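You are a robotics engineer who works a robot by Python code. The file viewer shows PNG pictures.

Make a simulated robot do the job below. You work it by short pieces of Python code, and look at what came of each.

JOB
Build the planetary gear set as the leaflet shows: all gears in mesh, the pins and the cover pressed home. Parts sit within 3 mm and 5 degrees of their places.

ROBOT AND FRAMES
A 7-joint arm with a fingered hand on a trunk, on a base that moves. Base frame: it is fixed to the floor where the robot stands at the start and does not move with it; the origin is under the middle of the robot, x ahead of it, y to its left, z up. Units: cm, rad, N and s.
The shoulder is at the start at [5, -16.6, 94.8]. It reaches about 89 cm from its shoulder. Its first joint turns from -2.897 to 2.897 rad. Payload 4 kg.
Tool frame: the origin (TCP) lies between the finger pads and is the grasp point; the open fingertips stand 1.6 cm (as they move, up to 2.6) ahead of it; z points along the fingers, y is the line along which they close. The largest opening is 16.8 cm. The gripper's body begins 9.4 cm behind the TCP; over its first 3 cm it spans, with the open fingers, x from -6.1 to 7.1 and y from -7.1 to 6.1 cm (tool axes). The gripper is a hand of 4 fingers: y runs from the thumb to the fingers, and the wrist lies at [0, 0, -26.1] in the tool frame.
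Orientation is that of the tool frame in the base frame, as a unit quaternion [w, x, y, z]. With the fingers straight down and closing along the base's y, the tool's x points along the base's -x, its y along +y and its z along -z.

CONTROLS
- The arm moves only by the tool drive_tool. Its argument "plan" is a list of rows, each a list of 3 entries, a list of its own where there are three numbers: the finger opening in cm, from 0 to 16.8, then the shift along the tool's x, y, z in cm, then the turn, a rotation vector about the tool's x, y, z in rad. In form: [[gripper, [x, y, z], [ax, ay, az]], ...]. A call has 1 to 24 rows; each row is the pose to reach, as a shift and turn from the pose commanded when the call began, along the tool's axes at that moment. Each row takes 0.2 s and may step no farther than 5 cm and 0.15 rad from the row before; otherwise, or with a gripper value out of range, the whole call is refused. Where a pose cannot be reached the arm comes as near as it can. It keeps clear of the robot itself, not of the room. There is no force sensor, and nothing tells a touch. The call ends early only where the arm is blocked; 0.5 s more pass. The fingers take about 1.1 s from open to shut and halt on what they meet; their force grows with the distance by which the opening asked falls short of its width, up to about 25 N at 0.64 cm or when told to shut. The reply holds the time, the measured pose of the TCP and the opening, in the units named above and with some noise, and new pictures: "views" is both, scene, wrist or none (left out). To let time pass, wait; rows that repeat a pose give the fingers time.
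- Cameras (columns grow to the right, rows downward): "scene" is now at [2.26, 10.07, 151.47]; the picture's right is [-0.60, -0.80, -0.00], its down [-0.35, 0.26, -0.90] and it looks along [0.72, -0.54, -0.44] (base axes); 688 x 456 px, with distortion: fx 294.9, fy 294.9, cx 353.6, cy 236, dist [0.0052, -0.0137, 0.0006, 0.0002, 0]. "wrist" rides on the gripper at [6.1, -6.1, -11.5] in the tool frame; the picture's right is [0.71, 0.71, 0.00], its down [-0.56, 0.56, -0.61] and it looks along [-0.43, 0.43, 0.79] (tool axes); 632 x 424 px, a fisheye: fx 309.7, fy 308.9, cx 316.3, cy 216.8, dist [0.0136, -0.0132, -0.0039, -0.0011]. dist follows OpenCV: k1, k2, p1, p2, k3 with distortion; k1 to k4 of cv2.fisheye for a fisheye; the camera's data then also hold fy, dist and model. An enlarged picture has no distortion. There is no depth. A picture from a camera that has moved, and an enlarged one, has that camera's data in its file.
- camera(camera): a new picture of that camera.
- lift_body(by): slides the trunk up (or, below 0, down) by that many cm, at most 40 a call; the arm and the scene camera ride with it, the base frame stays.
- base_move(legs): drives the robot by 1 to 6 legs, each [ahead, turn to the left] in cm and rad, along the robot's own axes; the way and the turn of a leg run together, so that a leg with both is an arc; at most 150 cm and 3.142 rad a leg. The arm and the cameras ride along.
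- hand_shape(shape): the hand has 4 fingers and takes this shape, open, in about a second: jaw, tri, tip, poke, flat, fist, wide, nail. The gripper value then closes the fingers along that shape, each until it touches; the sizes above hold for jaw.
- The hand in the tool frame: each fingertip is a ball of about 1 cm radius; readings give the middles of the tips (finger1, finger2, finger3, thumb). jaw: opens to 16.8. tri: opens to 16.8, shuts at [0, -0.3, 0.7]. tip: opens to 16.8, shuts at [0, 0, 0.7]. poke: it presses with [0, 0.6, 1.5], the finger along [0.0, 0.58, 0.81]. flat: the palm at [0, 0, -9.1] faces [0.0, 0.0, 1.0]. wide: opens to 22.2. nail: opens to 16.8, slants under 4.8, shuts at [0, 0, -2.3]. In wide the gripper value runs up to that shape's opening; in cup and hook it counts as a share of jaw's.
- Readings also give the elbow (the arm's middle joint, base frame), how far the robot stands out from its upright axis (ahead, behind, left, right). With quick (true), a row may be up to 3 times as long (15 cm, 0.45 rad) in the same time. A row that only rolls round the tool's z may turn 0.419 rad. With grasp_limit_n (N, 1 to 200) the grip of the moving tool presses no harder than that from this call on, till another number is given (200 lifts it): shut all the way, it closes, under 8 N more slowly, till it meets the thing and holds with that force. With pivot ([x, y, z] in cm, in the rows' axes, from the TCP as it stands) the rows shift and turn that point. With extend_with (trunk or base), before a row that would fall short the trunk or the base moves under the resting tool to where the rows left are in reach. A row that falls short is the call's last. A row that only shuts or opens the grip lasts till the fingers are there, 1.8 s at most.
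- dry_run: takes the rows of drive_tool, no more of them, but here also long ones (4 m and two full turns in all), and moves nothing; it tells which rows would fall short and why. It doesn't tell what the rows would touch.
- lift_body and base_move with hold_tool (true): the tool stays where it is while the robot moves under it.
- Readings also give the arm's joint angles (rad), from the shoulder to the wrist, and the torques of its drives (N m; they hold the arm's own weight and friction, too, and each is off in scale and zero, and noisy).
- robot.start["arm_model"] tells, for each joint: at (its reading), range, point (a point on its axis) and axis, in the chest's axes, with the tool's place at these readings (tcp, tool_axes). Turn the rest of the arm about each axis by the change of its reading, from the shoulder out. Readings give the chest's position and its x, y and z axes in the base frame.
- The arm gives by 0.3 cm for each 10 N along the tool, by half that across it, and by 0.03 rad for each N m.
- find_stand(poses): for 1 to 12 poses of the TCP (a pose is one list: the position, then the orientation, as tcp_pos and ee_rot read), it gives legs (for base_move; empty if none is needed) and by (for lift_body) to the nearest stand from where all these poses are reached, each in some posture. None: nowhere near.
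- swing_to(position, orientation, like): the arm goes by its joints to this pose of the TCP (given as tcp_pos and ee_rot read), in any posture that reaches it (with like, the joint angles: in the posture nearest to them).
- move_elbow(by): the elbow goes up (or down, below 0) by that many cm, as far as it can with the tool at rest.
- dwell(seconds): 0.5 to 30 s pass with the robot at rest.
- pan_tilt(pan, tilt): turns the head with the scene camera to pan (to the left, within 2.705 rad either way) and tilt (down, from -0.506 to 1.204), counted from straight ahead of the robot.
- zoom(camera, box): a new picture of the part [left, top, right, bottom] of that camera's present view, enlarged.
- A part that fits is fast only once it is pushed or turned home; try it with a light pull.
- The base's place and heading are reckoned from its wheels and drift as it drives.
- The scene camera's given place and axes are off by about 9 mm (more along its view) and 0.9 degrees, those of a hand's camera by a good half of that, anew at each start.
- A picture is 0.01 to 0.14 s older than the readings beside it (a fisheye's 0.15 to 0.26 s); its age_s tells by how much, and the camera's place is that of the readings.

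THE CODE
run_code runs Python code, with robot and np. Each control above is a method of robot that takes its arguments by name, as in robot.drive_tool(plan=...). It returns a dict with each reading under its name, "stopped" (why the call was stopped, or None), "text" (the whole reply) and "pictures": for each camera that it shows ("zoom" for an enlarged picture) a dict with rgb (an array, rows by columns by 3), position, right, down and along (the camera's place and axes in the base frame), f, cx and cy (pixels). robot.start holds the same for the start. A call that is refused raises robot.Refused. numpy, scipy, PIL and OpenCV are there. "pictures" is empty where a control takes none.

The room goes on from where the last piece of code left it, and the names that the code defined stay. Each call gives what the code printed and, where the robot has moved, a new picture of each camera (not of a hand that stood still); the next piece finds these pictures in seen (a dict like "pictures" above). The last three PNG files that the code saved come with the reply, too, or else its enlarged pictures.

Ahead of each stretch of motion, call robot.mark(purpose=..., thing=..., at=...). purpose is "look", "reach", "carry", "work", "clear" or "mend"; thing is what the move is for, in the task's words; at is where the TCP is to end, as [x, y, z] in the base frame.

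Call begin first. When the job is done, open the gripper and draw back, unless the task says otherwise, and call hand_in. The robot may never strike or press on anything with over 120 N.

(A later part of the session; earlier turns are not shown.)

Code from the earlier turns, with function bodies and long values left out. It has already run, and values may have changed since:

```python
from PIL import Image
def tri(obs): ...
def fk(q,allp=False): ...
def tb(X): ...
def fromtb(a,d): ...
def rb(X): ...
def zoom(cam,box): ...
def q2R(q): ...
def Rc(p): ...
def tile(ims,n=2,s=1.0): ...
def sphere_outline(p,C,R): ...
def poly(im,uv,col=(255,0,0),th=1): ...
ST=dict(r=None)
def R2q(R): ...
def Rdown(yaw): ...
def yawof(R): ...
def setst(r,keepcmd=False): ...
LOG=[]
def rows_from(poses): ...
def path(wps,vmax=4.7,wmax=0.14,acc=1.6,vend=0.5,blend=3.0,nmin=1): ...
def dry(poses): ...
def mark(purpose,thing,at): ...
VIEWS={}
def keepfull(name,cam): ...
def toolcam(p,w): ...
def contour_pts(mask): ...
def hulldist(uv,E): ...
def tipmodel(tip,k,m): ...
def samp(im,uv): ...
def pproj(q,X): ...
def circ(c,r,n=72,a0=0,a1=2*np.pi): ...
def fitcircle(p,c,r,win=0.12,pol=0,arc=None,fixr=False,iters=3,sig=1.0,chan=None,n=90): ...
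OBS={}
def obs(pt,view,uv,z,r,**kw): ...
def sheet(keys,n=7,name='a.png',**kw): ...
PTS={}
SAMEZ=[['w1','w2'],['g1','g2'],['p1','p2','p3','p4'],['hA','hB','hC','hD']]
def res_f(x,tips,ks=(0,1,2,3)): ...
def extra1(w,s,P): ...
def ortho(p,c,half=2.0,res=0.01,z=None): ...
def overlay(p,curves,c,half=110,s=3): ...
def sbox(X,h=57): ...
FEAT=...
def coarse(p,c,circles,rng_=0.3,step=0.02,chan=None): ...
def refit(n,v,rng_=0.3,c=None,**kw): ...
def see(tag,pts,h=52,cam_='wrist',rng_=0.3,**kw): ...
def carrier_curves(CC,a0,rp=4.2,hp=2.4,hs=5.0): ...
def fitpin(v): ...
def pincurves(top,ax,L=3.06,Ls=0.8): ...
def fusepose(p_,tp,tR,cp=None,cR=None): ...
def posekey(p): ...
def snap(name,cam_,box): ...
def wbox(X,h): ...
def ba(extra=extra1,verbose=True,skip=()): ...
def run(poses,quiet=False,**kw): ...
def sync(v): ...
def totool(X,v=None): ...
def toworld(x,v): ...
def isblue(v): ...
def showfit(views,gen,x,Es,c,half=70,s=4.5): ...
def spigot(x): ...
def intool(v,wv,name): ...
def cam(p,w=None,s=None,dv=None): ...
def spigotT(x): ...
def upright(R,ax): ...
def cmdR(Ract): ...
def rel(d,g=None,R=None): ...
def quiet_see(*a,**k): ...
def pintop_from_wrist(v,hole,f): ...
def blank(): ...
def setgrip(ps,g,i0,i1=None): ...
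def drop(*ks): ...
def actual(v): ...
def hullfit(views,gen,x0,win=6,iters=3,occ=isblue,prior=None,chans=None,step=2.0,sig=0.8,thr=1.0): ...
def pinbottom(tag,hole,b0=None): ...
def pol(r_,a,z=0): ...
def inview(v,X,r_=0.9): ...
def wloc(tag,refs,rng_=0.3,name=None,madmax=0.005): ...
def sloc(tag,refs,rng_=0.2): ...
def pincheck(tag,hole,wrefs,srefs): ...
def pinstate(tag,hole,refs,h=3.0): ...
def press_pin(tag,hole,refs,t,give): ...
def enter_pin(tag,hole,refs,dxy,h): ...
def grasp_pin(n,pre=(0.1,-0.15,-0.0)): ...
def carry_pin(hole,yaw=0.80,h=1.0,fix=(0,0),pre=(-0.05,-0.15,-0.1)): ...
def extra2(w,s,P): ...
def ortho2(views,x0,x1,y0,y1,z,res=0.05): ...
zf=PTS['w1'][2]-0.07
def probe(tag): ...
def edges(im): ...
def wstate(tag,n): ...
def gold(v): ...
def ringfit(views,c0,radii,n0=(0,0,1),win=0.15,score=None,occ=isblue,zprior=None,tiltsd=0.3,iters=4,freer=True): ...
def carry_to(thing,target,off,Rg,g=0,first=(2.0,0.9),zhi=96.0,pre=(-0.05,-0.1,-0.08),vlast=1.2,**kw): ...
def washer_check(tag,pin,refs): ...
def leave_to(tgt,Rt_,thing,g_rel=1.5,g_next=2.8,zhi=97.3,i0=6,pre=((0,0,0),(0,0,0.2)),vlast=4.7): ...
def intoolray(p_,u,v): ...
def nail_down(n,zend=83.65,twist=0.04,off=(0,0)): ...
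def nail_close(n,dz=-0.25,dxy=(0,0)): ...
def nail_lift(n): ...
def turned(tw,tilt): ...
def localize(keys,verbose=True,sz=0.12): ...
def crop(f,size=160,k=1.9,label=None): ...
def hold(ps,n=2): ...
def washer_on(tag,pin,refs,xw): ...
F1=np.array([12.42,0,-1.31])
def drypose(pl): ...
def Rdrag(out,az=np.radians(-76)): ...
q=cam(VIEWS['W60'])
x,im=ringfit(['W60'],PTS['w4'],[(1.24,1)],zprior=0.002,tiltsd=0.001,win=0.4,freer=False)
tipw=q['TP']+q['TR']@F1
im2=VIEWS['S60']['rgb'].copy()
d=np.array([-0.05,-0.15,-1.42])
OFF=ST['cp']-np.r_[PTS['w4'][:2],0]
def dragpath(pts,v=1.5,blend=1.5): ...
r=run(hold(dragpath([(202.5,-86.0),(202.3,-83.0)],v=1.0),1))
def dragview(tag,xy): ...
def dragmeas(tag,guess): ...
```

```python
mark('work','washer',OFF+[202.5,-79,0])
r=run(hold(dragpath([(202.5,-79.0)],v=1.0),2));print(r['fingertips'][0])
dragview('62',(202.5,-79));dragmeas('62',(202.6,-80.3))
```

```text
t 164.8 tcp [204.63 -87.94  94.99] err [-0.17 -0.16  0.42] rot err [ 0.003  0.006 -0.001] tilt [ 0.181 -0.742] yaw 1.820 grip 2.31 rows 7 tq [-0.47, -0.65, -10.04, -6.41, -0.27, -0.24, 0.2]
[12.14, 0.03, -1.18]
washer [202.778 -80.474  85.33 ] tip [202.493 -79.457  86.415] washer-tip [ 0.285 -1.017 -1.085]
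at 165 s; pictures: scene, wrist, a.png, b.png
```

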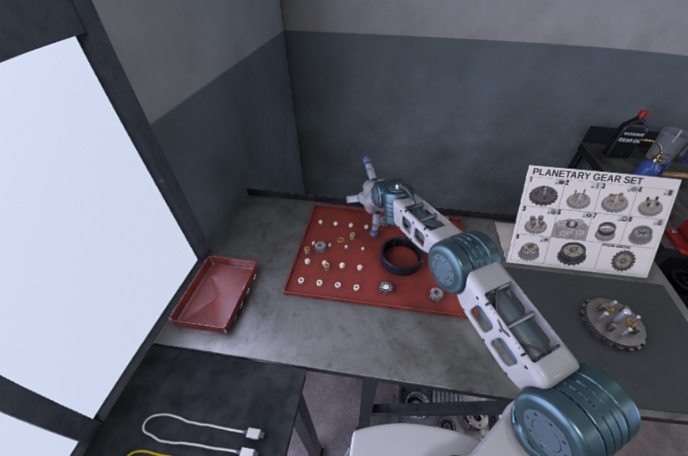

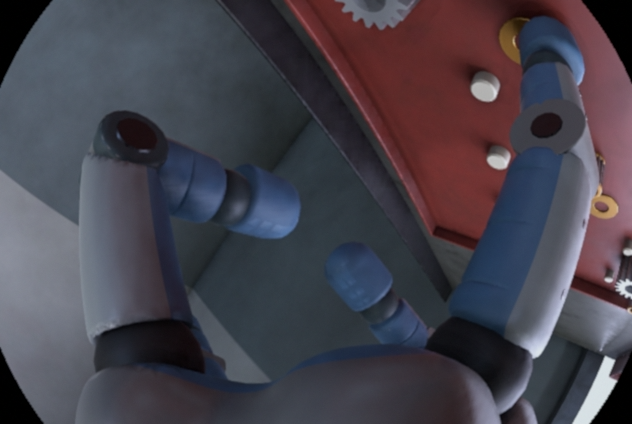

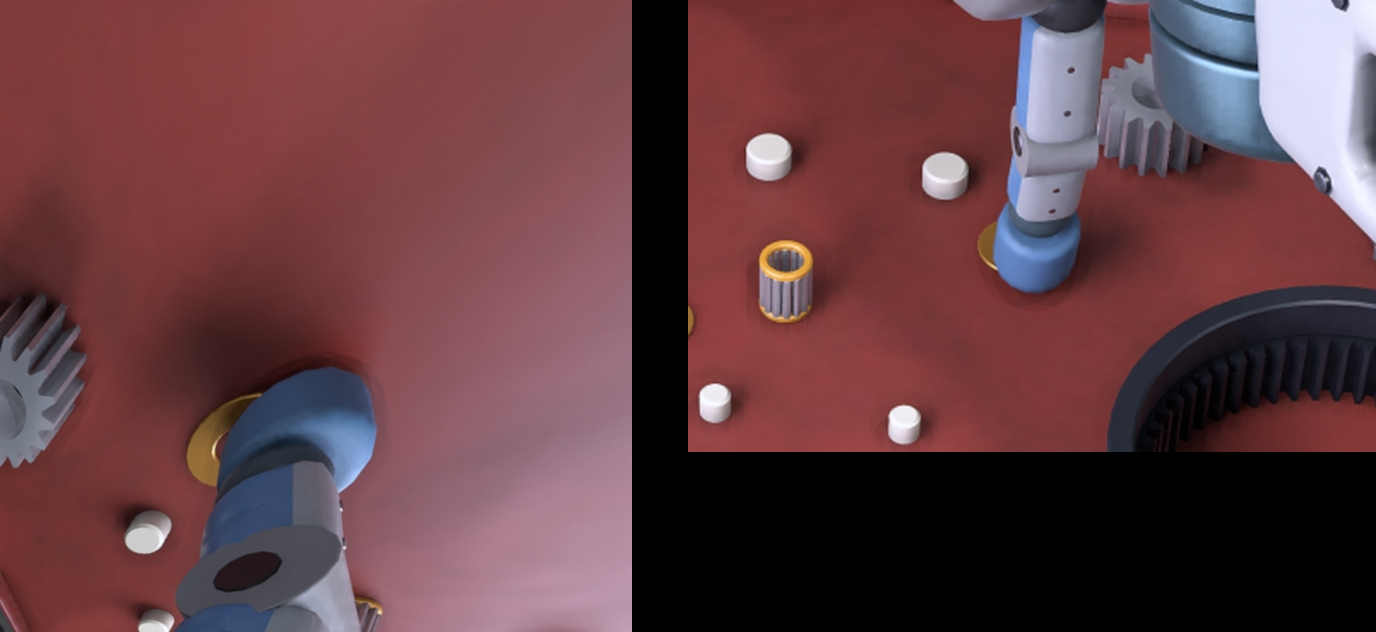

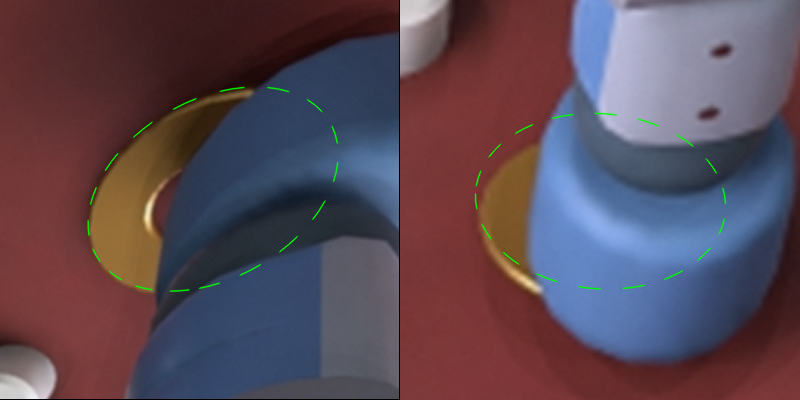

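```python
o_=np.array([-0.28,1.47]);mark('work','washer',OFF+[203.3,-59.1,0])
r=run(hold(dragpath([np.array(p_)+o_ for p_ in [(203.2,-72),(203.45,-64.5),(203.6,-60.6)]],v=2.0),2));print(r['fingertips'][0])
dragview('63',(203.5,-60));wpos,tipw=dragmeas('63',(203.6,-60.6))
```

```text
t 167.7 tcp [205.43 -68.06  94.91] err [-0.19 -0.15  0.34] rot err [ 0.005  0.003 -0.005] tilt [ 0.18  -0.741] yaw 1.813 grip 2.31 rows 14 tq [-0.25, -1.93, -7.71, -4.42, -0.24, 0.56, 0.2]
[12.38, 0.05, -1.38]
washer [203.615 -60.278  85.33 ] tip [203.361 -59.208  86.366] washer-tip [ 0.255 -1.07  -1.036]
at 168 s; pictures: scene, wrist, a.png, b.png
```

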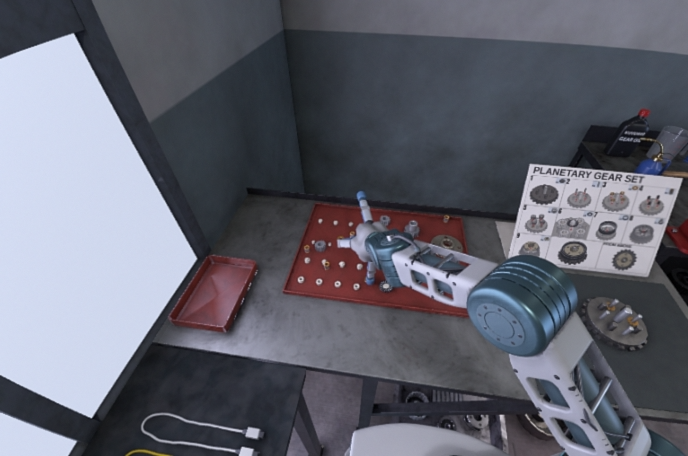

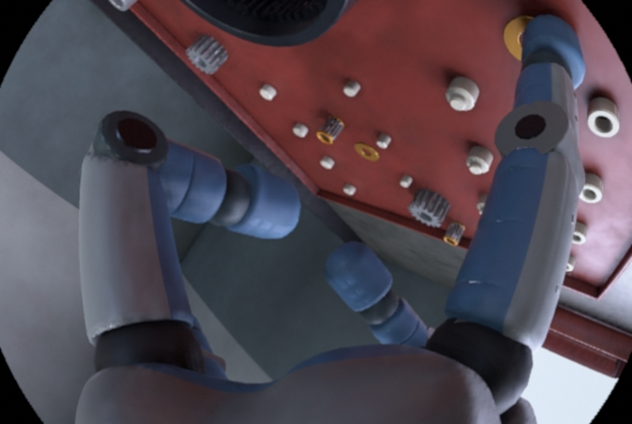

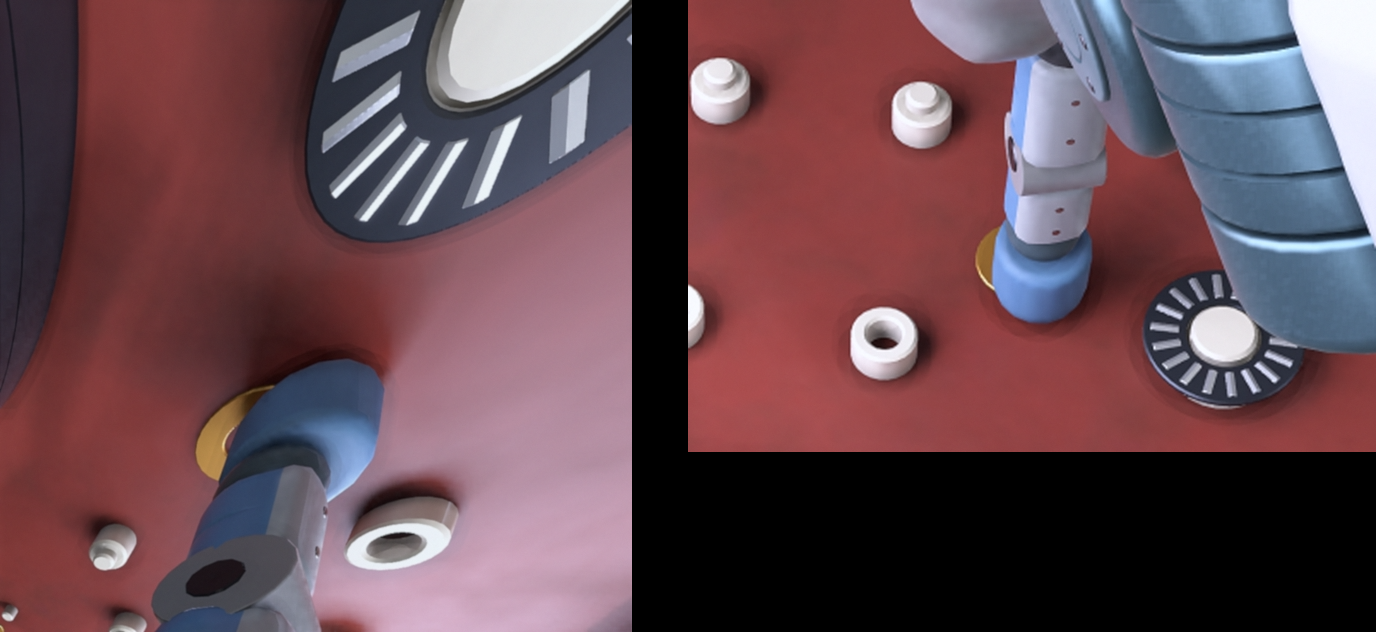

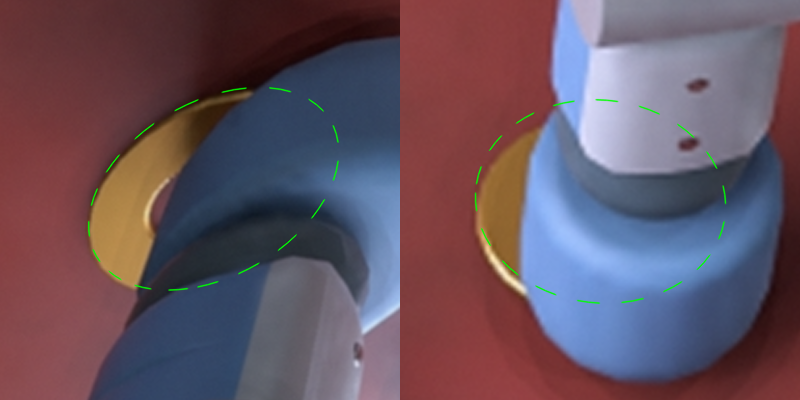

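```python
for a in [a for a in OBS if a[0]=='w4']: OBS[('w4old',a[1])]=OBS.pop(a)
PTS['w4old']=PTS['w4'].copy();SAMEZ[0].append('w4old');PTS['w4']=wpos.copy()
# commanded TCP for a tip place, in free air
OFF2=np.r_[(ST['cp']-tipw)[:2]-[0.03,0.12],ST['cp'][2]];print(OFF,OFF2)
st=PTS['w3'][:2]+[-0.26,1.05]
OFF=np.r_[(OFF[:2]+OFF2[:2])/2,OFF[2]+0.03]
p0=ST['cp'].copy();tgt=OFF+np.r_[st,0];mark('reach','washer',tgt)
r=run(hold(path([(p0+[0,-0.1,1.0],None,None,0.8),(p0+[0,0,4.2],None,None),(tgt+[0,0,4.2],None,None),(tgt+[0,0,1.3],None,None,1.0)],blend=2)))
dragview('64',PTS['w3'][:2]);dragmeas('64',PTS['w3'][:2]);print(PTS['w3'])
```

```text
[ 2.298 -8.778 94.573] [ 2.227 -8.82  94.573]
t 170.4 tcp [215.36 -84.14  95.88] err [-0.14 -0.13 -0.02] rot err [-0.003  0.004 -0.004] tilt [ 0.18  -0.746] yaw 1.817 grip 2.31 rows 13 tq [0.87, -0.84, -12.84, -9.49, 0.39, -1.56, 0.11]
washer [213.542 -76.494  85.33 ] tip [213.262 -75.246  87.222] washer-tip [ 0.28  -1.248 -1.892]
[213.501 -76.258  85.332]
at 170 s; pictures: scene, wrist, a.png, b.png
```

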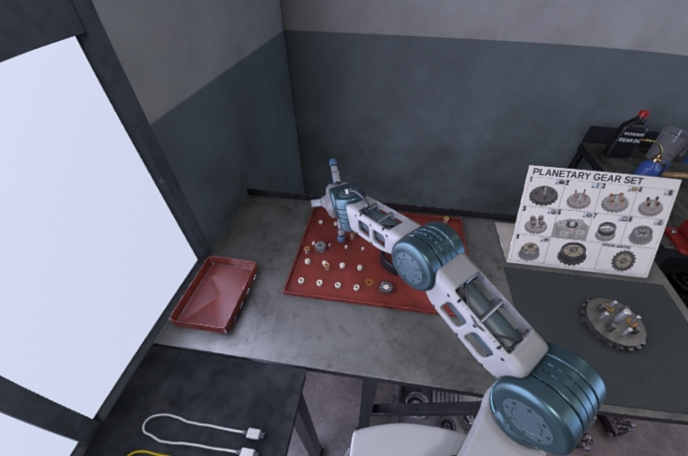

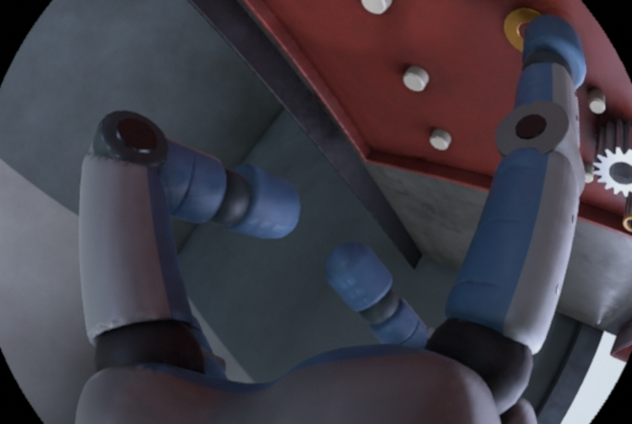

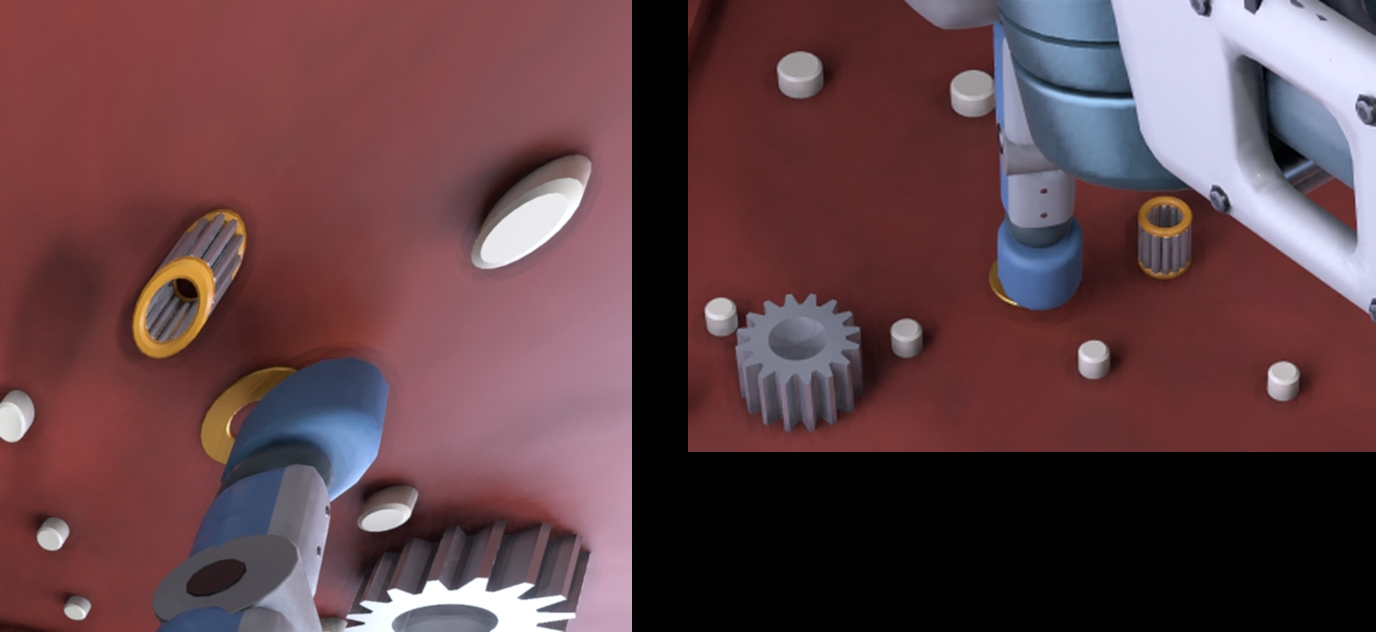

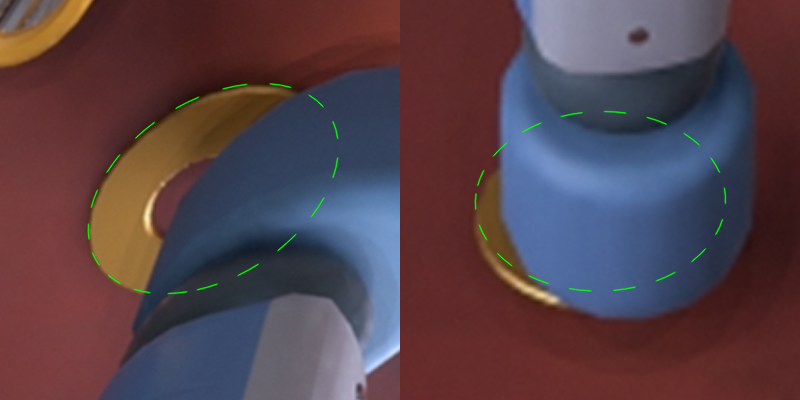

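```python
d=np.array([0.05,-0.5,-1.25]);mark('reach','washer',ST['cp']+d)
r=run(hold([rel(d*[1,1,0.4]),rel(d*[1,1,0.75]),rel(d)],1));print(r['fingertips'][0])
OFF[2]=ST['cp'][2];o_=np.array([-0.2,1.3]);mark('work','washer',OFF+[213.5,-68.7,0])
r=run(hold(dragpath([np.array(p_)+o_ for p_ in [(214.1,-73.4),(213.9,-70.3)]],v=1.2),1));print(r['fingertips'][0])
dragview('65',(213.8,-70));wpos,tipw=dragmeas('65',(213.9,-70.3))
```

```text
t 171.4 tcp [215.37 -84.56  95.09] err [-0.18 -0.05  0.44] rot err [0.011 0.006 0.001] tilt [ 0.182 -0.736] yaw 1.819 grip 2.31 rows 4 tq [-0.84, -1.13, -9.25, -6.3, -0.41, -0.15, 0.22]
[12.26, 0.07, -1.17]
t 173.1 tcp [215.92 -78.02  94.89] err [-0.04 -0.22  0.24] rot err [ 0.003  0.003 -0.   ] tilt [ 0.183 -0.741] yaw 1.818 grip 2.31 rows 7 tq [-0.51, -1.39, -9.47, -5.79, 0.11, 0.34, 0.15]
[12.44, 0.01, -1.33]
washer [214.07  -70.204  85.33 ] tip [213.752 -69.173  86.291] washer-tip [ 0.319 -1.031 -0.961]
at 173 s; pictures: scene, wrist, a.png, b.png
```

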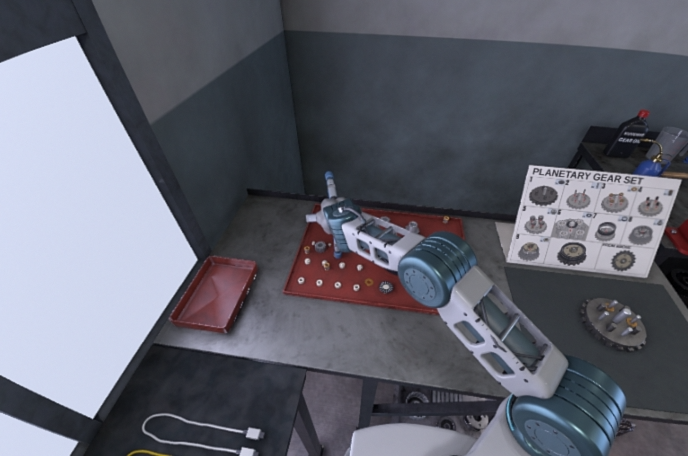

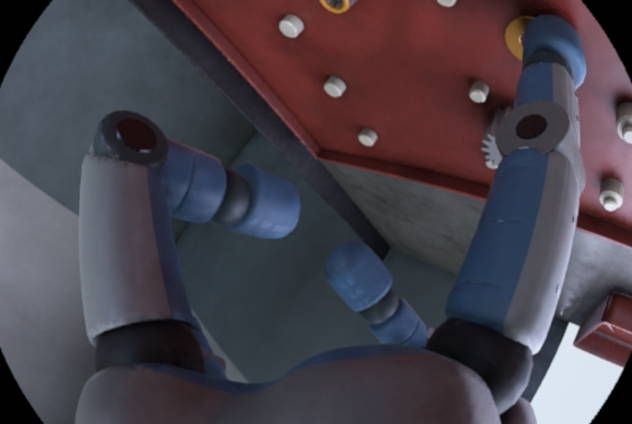

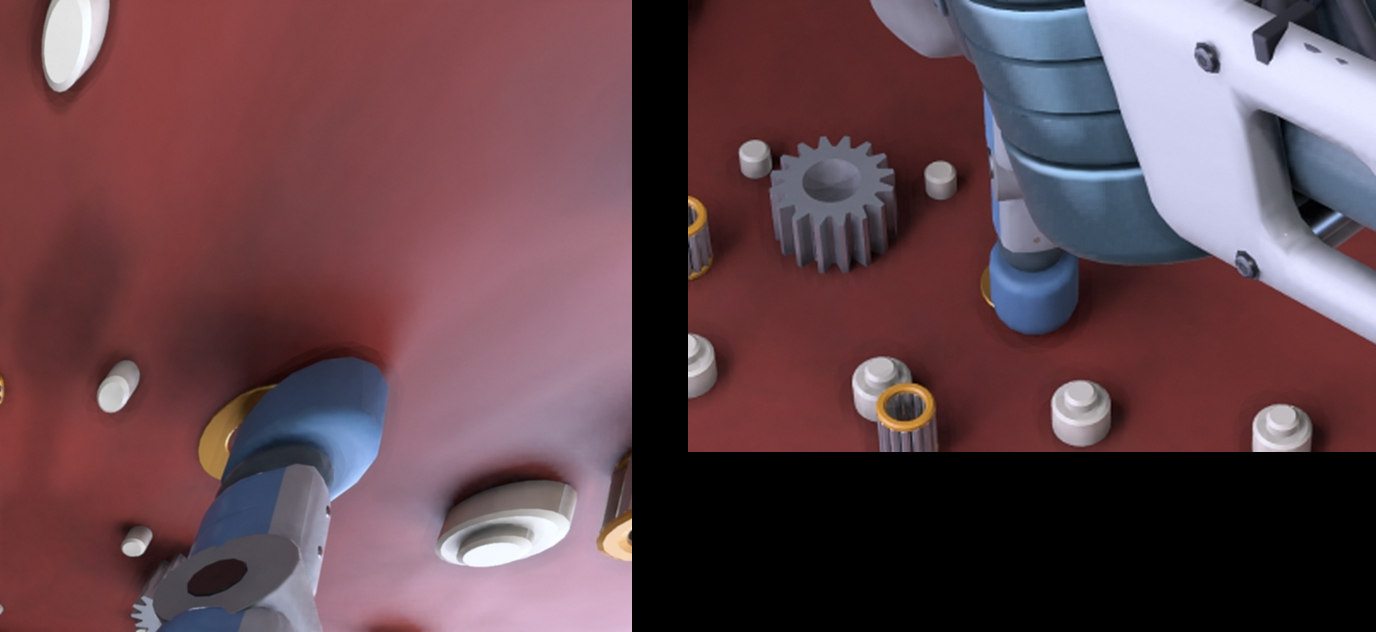

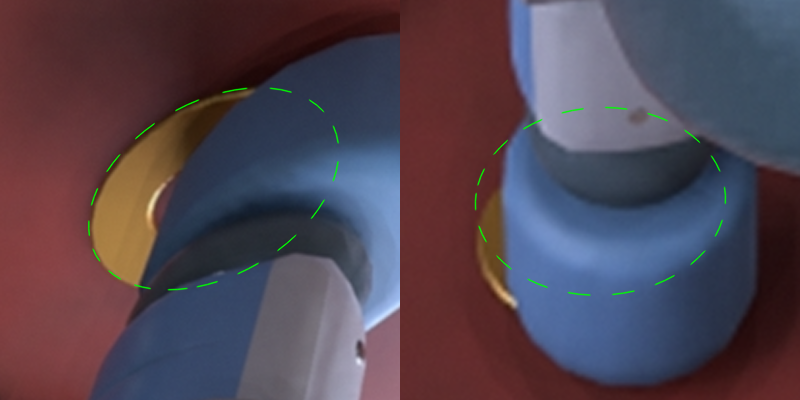

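```python
o_=np.array([-0.35,1.25]);mark('work','washer',OFF+[209.0,-59.7,0])
r=run(hold(dragpath([np.array(p_)+o_ for p_ in [(209.0,-69.3),(209.25,-65.3),(209.4,-61.0)]],v=1.4,blend=1.2),2));print(r['fingertips'][0])
dragview('66',(209.3,-60.5));wpos,tipw=dragmeas('66',(209.4,-61.0))
```

```text
t 176.0 tcp [211.13 -68.7   94.95] err [-0.18 -0.15  0.3 ] rot err [ 0.003  0.003 -0.   ] tilt [ 0.183 -0.741] yaw 1.818 grip 2.31 rows 13 tq [-0.55, -1.28, -7.67, -4.69, -0.37, 0.87, 0.17]
[12.37, 0.05, -1.16]
washer [209.401 -61.006  85.33 ] tip [209.117 -59.992  86.262] washer-tip [ 0.284 -1.014 -0.932]
at 176 s; pictures: scene, wrist, a.png, b.png
```

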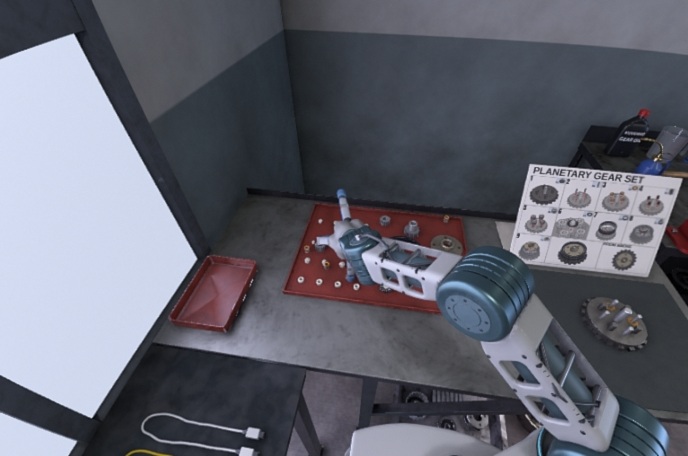

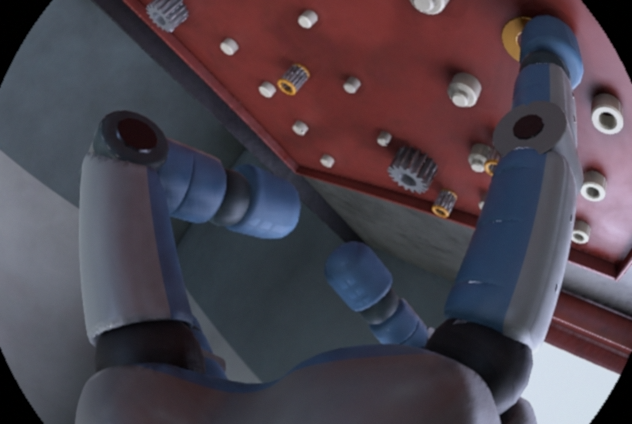

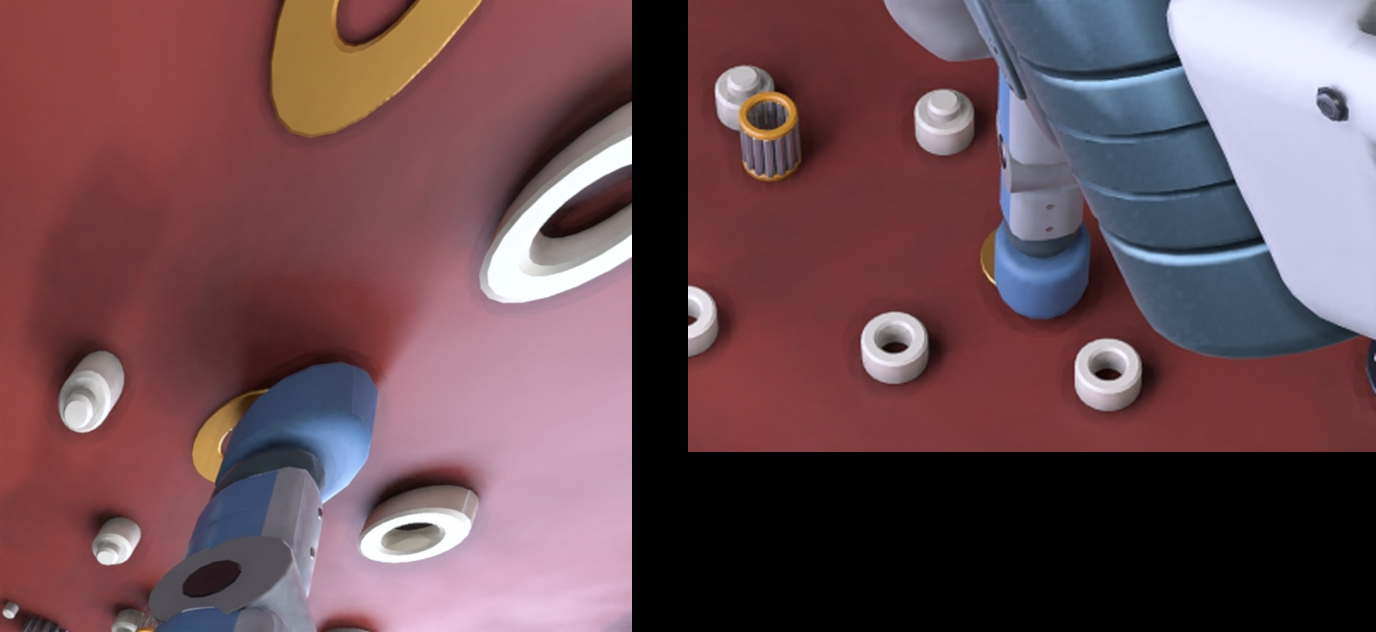

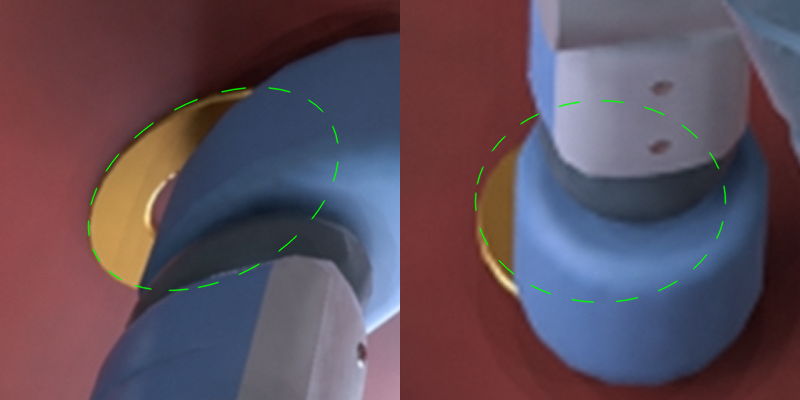

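```python
import inspect
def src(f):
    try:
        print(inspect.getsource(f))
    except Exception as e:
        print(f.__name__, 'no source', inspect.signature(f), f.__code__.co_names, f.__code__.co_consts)
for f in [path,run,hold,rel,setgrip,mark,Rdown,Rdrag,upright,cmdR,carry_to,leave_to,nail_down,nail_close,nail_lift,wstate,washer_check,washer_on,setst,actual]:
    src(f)
print({k:(np.round(v,3) if isinstance(v,np.ndarray) else v) for k,v in ST.items() if k!='r'})
print(wpos, PTS)
```

```text
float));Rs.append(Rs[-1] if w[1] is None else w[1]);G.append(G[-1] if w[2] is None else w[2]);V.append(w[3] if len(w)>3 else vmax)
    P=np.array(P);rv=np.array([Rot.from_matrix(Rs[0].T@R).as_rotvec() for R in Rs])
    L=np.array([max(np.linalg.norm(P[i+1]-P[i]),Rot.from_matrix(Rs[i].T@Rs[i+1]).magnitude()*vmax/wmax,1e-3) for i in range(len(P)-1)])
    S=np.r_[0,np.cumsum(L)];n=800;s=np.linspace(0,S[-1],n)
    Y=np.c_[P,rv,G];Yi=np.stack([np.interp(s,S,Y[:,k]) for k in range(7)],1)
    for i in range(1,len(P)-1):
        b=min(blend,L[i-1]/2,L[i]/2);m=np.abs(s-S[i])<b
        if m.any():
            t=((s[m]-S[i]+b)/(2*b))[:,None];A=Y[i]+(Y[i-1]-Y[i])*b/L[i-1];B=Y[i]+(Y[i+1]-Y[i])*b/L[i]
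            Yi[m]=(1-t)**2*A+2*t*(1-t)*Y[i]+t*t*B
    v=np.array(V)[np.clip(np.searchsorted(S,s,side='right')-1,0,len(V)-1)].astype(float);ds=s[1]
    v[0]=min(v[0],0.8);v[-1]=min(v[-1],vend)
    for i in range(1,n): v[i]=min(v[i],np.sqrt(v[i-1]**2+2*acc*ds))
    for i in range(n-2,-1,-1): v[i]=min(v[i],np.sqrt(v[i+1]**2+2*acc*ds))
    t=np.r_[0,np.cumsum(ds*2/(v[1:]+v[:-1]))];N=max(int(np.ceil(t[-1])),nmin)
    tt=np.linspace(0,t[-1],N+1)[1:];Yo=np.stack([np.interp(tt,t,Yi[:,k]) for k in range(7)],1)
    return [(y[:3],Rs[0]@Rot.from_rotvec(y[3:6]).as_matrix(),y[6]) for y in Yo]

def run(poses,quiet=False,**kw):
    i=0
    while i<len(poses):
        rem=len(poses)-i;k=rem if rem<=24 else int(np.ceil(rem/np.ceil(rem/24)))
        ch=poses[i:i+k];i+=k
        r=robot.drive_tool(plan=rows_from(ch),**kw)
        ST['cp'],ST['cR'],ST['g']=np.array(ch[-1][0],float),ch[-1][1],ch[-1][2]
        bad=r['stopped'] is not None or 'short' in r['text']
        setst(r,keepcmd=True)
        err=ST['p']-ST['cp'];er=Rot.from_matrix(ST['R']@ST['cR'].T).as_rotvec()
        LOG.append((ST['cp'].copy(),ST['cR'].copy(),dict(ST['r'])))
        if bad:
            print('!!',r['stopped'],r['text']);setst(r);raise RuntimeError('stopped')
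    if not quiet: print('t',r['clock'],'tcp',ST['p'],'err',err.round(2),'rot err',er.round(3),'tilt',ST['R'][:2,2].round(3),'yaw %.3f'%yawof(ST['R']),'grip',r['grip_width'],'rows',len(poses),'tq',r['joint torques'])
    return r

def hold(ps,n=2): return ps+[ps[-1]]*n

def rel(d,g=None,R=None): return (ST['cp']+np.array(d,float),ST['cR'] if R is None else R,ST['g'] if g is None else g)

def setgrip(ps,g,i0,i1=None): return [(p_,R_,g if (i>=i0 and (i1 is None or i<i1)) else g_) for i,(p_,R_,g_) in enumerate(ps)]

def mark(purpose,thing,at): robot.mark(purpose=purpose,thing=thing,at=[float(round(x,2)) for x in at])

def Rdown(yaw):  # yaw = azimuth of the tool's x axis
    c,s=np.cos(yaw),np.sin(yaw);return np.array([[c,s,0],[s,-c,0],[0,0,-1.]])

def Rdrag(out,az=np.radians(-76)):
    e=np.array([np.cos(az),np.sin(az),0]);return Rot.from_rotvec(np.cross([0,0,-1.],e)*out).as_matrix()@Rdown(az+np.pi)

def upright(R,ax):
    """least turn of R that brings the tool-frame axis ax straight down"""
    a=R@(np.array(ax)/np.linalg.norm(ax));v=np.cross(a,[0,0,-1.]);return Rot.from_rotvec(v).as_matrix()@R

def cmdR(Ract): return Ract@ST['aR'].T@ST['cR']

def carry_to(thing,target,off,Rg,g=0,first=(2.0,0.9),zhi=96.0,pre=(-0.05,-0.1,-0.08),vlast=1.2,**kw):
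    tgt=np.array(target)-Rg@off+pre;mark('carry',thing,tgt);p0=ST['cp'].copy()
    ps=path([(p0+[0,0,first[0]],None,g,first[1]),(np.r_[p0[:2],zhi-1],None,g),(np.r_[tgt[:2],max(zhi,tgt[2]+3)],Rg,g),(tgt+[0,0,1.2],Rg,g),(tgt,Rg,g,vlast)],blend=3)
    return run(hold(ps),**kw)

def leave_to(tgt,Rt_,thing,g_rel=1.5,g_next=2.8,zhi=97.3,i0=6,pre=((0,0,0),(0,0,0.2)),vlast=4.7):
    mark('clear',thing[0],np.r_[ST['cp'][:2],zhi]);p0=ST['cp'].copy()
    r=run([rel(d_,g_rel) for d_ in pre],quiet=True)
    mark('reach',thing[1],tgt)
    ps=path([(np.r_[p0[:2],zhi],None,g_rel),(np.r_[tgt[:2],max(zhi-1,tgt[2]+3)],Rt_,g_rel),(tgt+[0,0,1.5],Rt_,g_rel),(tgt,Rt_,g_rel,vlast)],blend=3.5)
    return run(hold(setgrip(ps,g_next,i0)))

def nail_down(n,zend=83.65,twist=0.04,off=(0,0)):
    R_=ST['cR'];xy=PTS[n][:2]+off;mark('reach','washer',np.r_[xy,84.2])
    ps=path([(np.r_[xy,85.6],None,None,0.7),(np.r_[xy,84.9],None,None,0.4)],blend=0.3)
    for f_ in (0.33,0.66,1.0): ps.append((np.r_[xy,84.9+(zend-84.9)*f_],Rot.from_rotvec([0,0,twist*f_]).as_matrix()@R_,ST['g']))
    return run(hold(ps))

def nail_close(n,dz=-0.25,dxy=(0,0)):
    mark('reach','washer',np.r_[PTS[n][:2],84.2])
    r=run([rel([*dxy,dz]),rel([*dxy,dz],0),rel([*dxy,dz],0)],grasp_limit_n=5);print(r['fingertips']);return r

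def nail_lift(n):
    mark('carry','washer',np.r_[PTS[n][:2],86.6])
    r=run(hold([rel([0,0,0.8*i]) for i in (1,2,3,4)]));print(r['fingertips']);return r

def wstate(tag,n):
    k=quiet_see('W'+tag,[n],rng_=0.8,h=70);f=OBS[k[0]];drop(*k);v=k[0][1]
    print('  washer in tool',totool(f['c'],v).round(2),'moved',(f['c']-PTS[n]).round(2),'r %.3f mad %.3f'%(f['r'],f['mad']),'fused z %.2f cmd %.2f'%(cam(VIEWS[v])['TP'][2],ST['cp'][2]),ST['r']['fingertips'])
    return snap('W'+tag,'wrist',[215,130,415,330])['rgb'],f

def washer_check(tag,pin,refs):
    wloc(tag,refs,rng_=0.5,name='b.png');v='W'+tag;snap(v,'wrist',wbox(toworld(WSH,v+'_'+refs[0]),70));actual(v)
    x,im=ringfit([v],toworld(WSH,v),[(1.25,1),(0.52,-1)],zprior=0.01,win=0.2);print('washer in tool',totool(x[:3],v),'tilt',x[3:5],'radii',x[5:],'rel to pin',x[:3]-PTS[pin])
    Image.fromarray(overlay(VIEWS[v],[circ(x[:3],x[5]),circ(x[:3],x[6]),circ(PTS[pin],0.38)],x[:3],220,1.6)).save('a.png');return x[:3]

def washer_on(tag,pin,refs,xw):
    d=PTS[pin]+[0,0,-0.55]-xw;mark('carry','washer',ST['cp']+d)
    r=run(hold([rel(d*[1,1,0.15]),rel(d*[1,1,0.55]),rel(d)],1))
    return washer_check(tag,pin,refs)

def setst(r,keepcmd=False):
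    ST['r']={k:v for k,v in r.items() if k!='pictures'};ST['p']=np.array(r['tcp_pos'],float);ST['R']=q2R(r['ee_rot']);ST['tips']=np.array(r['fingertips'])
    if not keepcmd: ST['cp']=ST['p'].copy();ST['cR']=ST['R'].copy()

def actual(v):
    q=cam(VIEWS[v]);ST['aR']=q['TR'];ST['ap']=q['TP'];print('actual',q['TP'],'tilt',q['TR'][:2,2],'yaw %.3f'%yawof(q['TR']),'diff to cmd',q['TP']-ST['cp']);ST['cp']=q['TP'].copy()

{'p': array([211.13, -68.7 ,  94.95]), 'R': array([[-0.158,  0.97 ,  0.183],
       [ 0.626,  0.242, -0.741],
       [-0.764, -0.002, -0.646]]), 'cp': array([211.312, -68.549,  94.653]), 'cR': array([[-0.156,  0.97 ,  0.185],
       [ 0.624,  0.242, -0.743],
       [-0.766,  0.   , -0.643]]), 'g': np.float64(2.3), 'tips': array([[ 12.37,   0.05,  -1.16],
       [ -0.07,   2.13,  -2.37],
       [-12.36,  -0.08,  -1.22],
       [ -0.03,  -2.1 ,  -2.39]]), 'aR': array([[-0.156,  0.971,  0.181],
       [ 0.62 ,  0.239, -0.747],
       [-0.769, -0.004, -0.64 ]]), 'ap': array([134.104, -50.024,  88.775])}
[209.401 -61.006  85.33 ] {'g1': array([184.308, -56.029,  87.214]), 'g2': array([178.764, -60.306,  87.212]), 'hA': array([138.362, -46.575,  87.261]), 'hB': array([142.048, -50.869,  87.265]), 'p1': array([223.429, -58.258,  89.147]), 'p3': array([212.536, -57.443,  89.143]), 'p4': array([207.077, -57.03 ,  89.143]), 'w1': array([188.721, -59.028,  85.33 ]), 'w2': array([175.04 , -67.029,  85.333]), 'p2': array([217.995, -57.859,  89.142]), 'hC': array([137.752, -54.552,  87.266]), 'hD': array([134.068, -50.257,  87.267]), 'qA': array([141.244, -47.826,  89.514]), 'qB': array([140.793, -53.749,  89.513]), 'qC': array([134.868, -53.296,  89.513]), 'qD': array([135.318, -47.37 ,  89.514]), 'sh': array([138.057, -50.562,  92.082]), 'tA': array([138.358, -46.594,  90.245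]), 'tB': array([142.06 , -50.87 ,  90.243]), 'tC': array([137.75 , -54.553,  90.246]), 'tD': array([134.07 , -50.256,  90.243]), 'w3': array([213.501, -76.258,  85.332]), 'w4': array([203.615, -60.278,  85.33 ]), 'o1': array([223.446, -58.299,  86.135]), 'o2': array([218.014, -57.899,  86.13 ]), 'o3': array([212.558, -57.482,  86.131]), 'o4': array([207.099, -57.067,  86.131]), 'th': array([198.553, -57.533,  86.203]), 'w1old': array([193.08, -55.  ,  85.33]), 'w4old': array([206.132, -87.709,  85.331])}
at 176 s; pictures: none, as the robot has not moved
```

```python
from PIL import Image
a=robot.camera(camera='scene')['pictures']['scene'];b=robot.camera(camera='wrist')['pictures']['wrist']
Image.fromarray(np.array(a['rgb'],np.uint8)).resize((1376,912),Image.LANCZOS).save('a.png');Image.fromarray(np.array(b['rgb'],np.uint8)).resize((1264,848),Image.LANCZOS).save('b.png')
print(FEAT); print([k for k in OBS if k[0] in('w3','w4','w4old')])
for i,(p,R,r) in enumerate(LOG[-30:]): print(i,p.round(2),R[:,2].round(3),'%.2f'%yawof(R),r['clock'],r['grip_width'],r['tcp_pos'])
```

```text
{'w1': {'r': 1.225, 'win': 0.12, 'chan': [0, 1, 0], 'pol': -1}, 'w2': {'r': 1.225, 'win': 0.12, 'chan': [0, 1, 0], 'pol': -1}, 'g1': {'r': 0.81, 'win': 0.1, 'pol': 1}, 'g2': {'r': 0.81, 'win': 0.1, 'pol': 1}, 'p1': {'r': 0.38, 'win': 0.06}, 'p2': {'r': 0.38, 'win': 0.06}, 'p3': {'r': 0.38, 'win': 0.06}, 'p4': {'r': 0.38, 'win': 0.06}, 'hA': {'r': 0.405, 'win': 0.12, 'pol': 1}, 'hB': {'r': 0.405, 'win': 0.12, 'pol': 1}, 'hC': {'r': 0.405, 'win': 0.12, 'pol': 1}, 'hD': {'r': 0.405, 'win': 0.12, 'pol': 1}, 'qA': {'r': 0.64, 'win': 0.035}, 'qB': {'r': 0.64, 'win': 0.035}, 'qC': {'r': 0.64, 'win': 0.035}, 'qD': {'r': 0.64, 'win': 0.035}, 'sh': {'r': 0.7, 'win': 0.05}, 'tA': {'r': 0.38, 'win': 0.04},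 'tB': {'r': 0.38, 'win': 0.04}, 'tC': {'r': 0.38, 'win': 0.04}, 'tD': {'r': 0.38, 'win': 0.04}, 'w3': {'r': 1.225, 'win': 0.12, 'chan': [0, 1, 0], 'pol': -1}, 'w4': {'r': 1.225, 'win': 0.12, 'chan': [0, 1, 0], 'pol': -1}, 'o1': {'r': 0.42, 'win': 0.06, 'pol': 1}, 'o2': {'r': 0.42, 'win': 0.06, 'pol': 1}, 'o3': {'r': 0.42, 'win': 0.06, 'pol': 1}, 'o4': {'r': 0.42, 'win': 0.06, 'pol': 1}, 'th': {'r': np.float64(0.8498396837775722), 'win': 0.1, 'pol': -1}}
[('w3', 'T4a'), ('w3', 'W22_w3'), ('w4old', 'T4b')]
0 [188.74 -59.03  84.5 ] [ 0.  0. -1.] -1.40 120.4 3.49 [188.57, -59.13, 84.67]
1 [188.76 -59.03  83.9 ] [ 0.  0. -1.] -1.40 121.3 3.49 [188.71, -59.25, 84.45]
2 [188.78 -59.03  83.4 ] [ 0.  0. -1.] -1.40 122.3 3.49 [188.69, -59.5, 84.47]
3 [188.8  -59.03  83.  ] [ 0.  0. -1.] -1.40 123.2 3.49 [188.69, -59.46, 84.48]
4 [188.8  -59.03  83.4 ] [ 0.  0. -1.] -1.40 125.0 1.37 [188.78, -59.37, 84.21]
5 [188.8  -59.03  86.6 ] [ 0.  0. -1.] -1.40 126.3 1.36 [188.76, -59.14, 86.53]
6 [137.81 -54.74  90.04] [ 0.  0. -1.] -0.87 130.6 1.36 [137.94, -54.74, 90.1]
7 [137.85 -54.59  89.32] [ 0.  0. -1.] -0.87 131.3 1.36 [137.69, -55.01, 89.37]
8 [137.86 -54.59  88.57] [ 0.  0. -1.] -0.87 132.3 1.32 [137.87, -54.67, 88.35]
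9 [137.76 -54.66  88.85] [ 0.  0. -1.] -0.87 133.6 2.35 [137.79, -54.83, 88.64]
10 [175.04 -67.03  87.3 ] [-0.  0. -1.] 0.26 137.2 3.18 [174.99, -67.04, 86.99]
11 [175.04 -67.03  83.65] [-0.  0. -1.] 0.30 139.3 3.26 [175.14, -67.14, 84.36]
12 [175.04 -67.03  83.4 ] [-0.  0. -1.] 0.30 141.5 0.0 [175.12, -67.26, 84.26]
13 [175.04 -66.93  83.  ] [ 0.019  0.005 -1.   ] 0.24 143.4 3.15 [175.33, -67.18, 84.07]
14 [175.04 -66.93  83.  ] [ 0.019  0.005 -1.   ] 0.24 144.8 1.5 [175.19, -67.34, 84.11]
15 [175.04 -66.93  87.  ] [ 0.  0. -1.] 0.26 147.1 1.53 [175.03, -67.18, 87.11]
16 [134.07 -50.16  89.73] [ 0.  0. -1.] 0.70 150.7 1.53 [134.27, -50.36, 89.64]
17 [134.12 -50.04  89.23] [ 0.  0. -1.] 0.70 151.4 1.53 [134.26, -50.17, 89.14]
18 [134.12 -50.04  88.46] [ 0.  0. -1.] 0.70 152.3 1.54 [134.18, -50.08, 88.47]
19 [134.1  -50.02  89.08] [ 0.  0. -1.] 0.70 153.7 2.31 [134.06, -50.04, 88.81]
20 [181.89 -66.29 102.91] [-0.006 -0.488 -0.873] 1.26 157.0 2.31 [182.0, -66.39, 102.51]
21 [208.31 -96.43  96.28] [ 0.185 -0.743 -0.643] 1.82 160.0 2.31 [208.56, -96.5, 96.05]
22 [208.43 -96.49  94.57] [ 0.185 -0.743 -0.643] 1.82 161.3 2.31 [208.31, -96.59, 95.02]
23 [204.6  -91.78  94.57] [ 0.185 -0.743 -0.643] 1.82 163.4 2.31 [204.47, -91.97, 95.0]
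24 [204.8  -87.78  94.57] [ 0.185 -0.743 -0.643] 1.82 164.8 2.31 [204.63, -87.94, 94.99]
25 [205.62 -67.91  94.57] [ 0.185 -0.743 -0.643] 1.82 167.7 2.31 [205.43, -68.06, 94.91]
26 [215.5  -84.01  95.9 ] [ 0.185 -0.743 -0.643] 1.82 170.4 2.31 [215.36, -84.14, 95.88]
27 [215.55 -84.51  94.65] [ 0.185 -0.743 -0.643] 1.82 171.4 2.31 [215.37, -84.56, 95.09]
28 [215.96 -77.8   94.65] [ 0.185 -0.743 -0.643] 1.82 173.1 2.31 [215.92, -78.02, 94.89]
29 [211.31 -68.55  94.65] [ 0.185 -0.743 -0.643] 1.82 176.0 2.31 [211.13, -68.7, 94.95]
at 176 s; pictures: a.png, b.png
```

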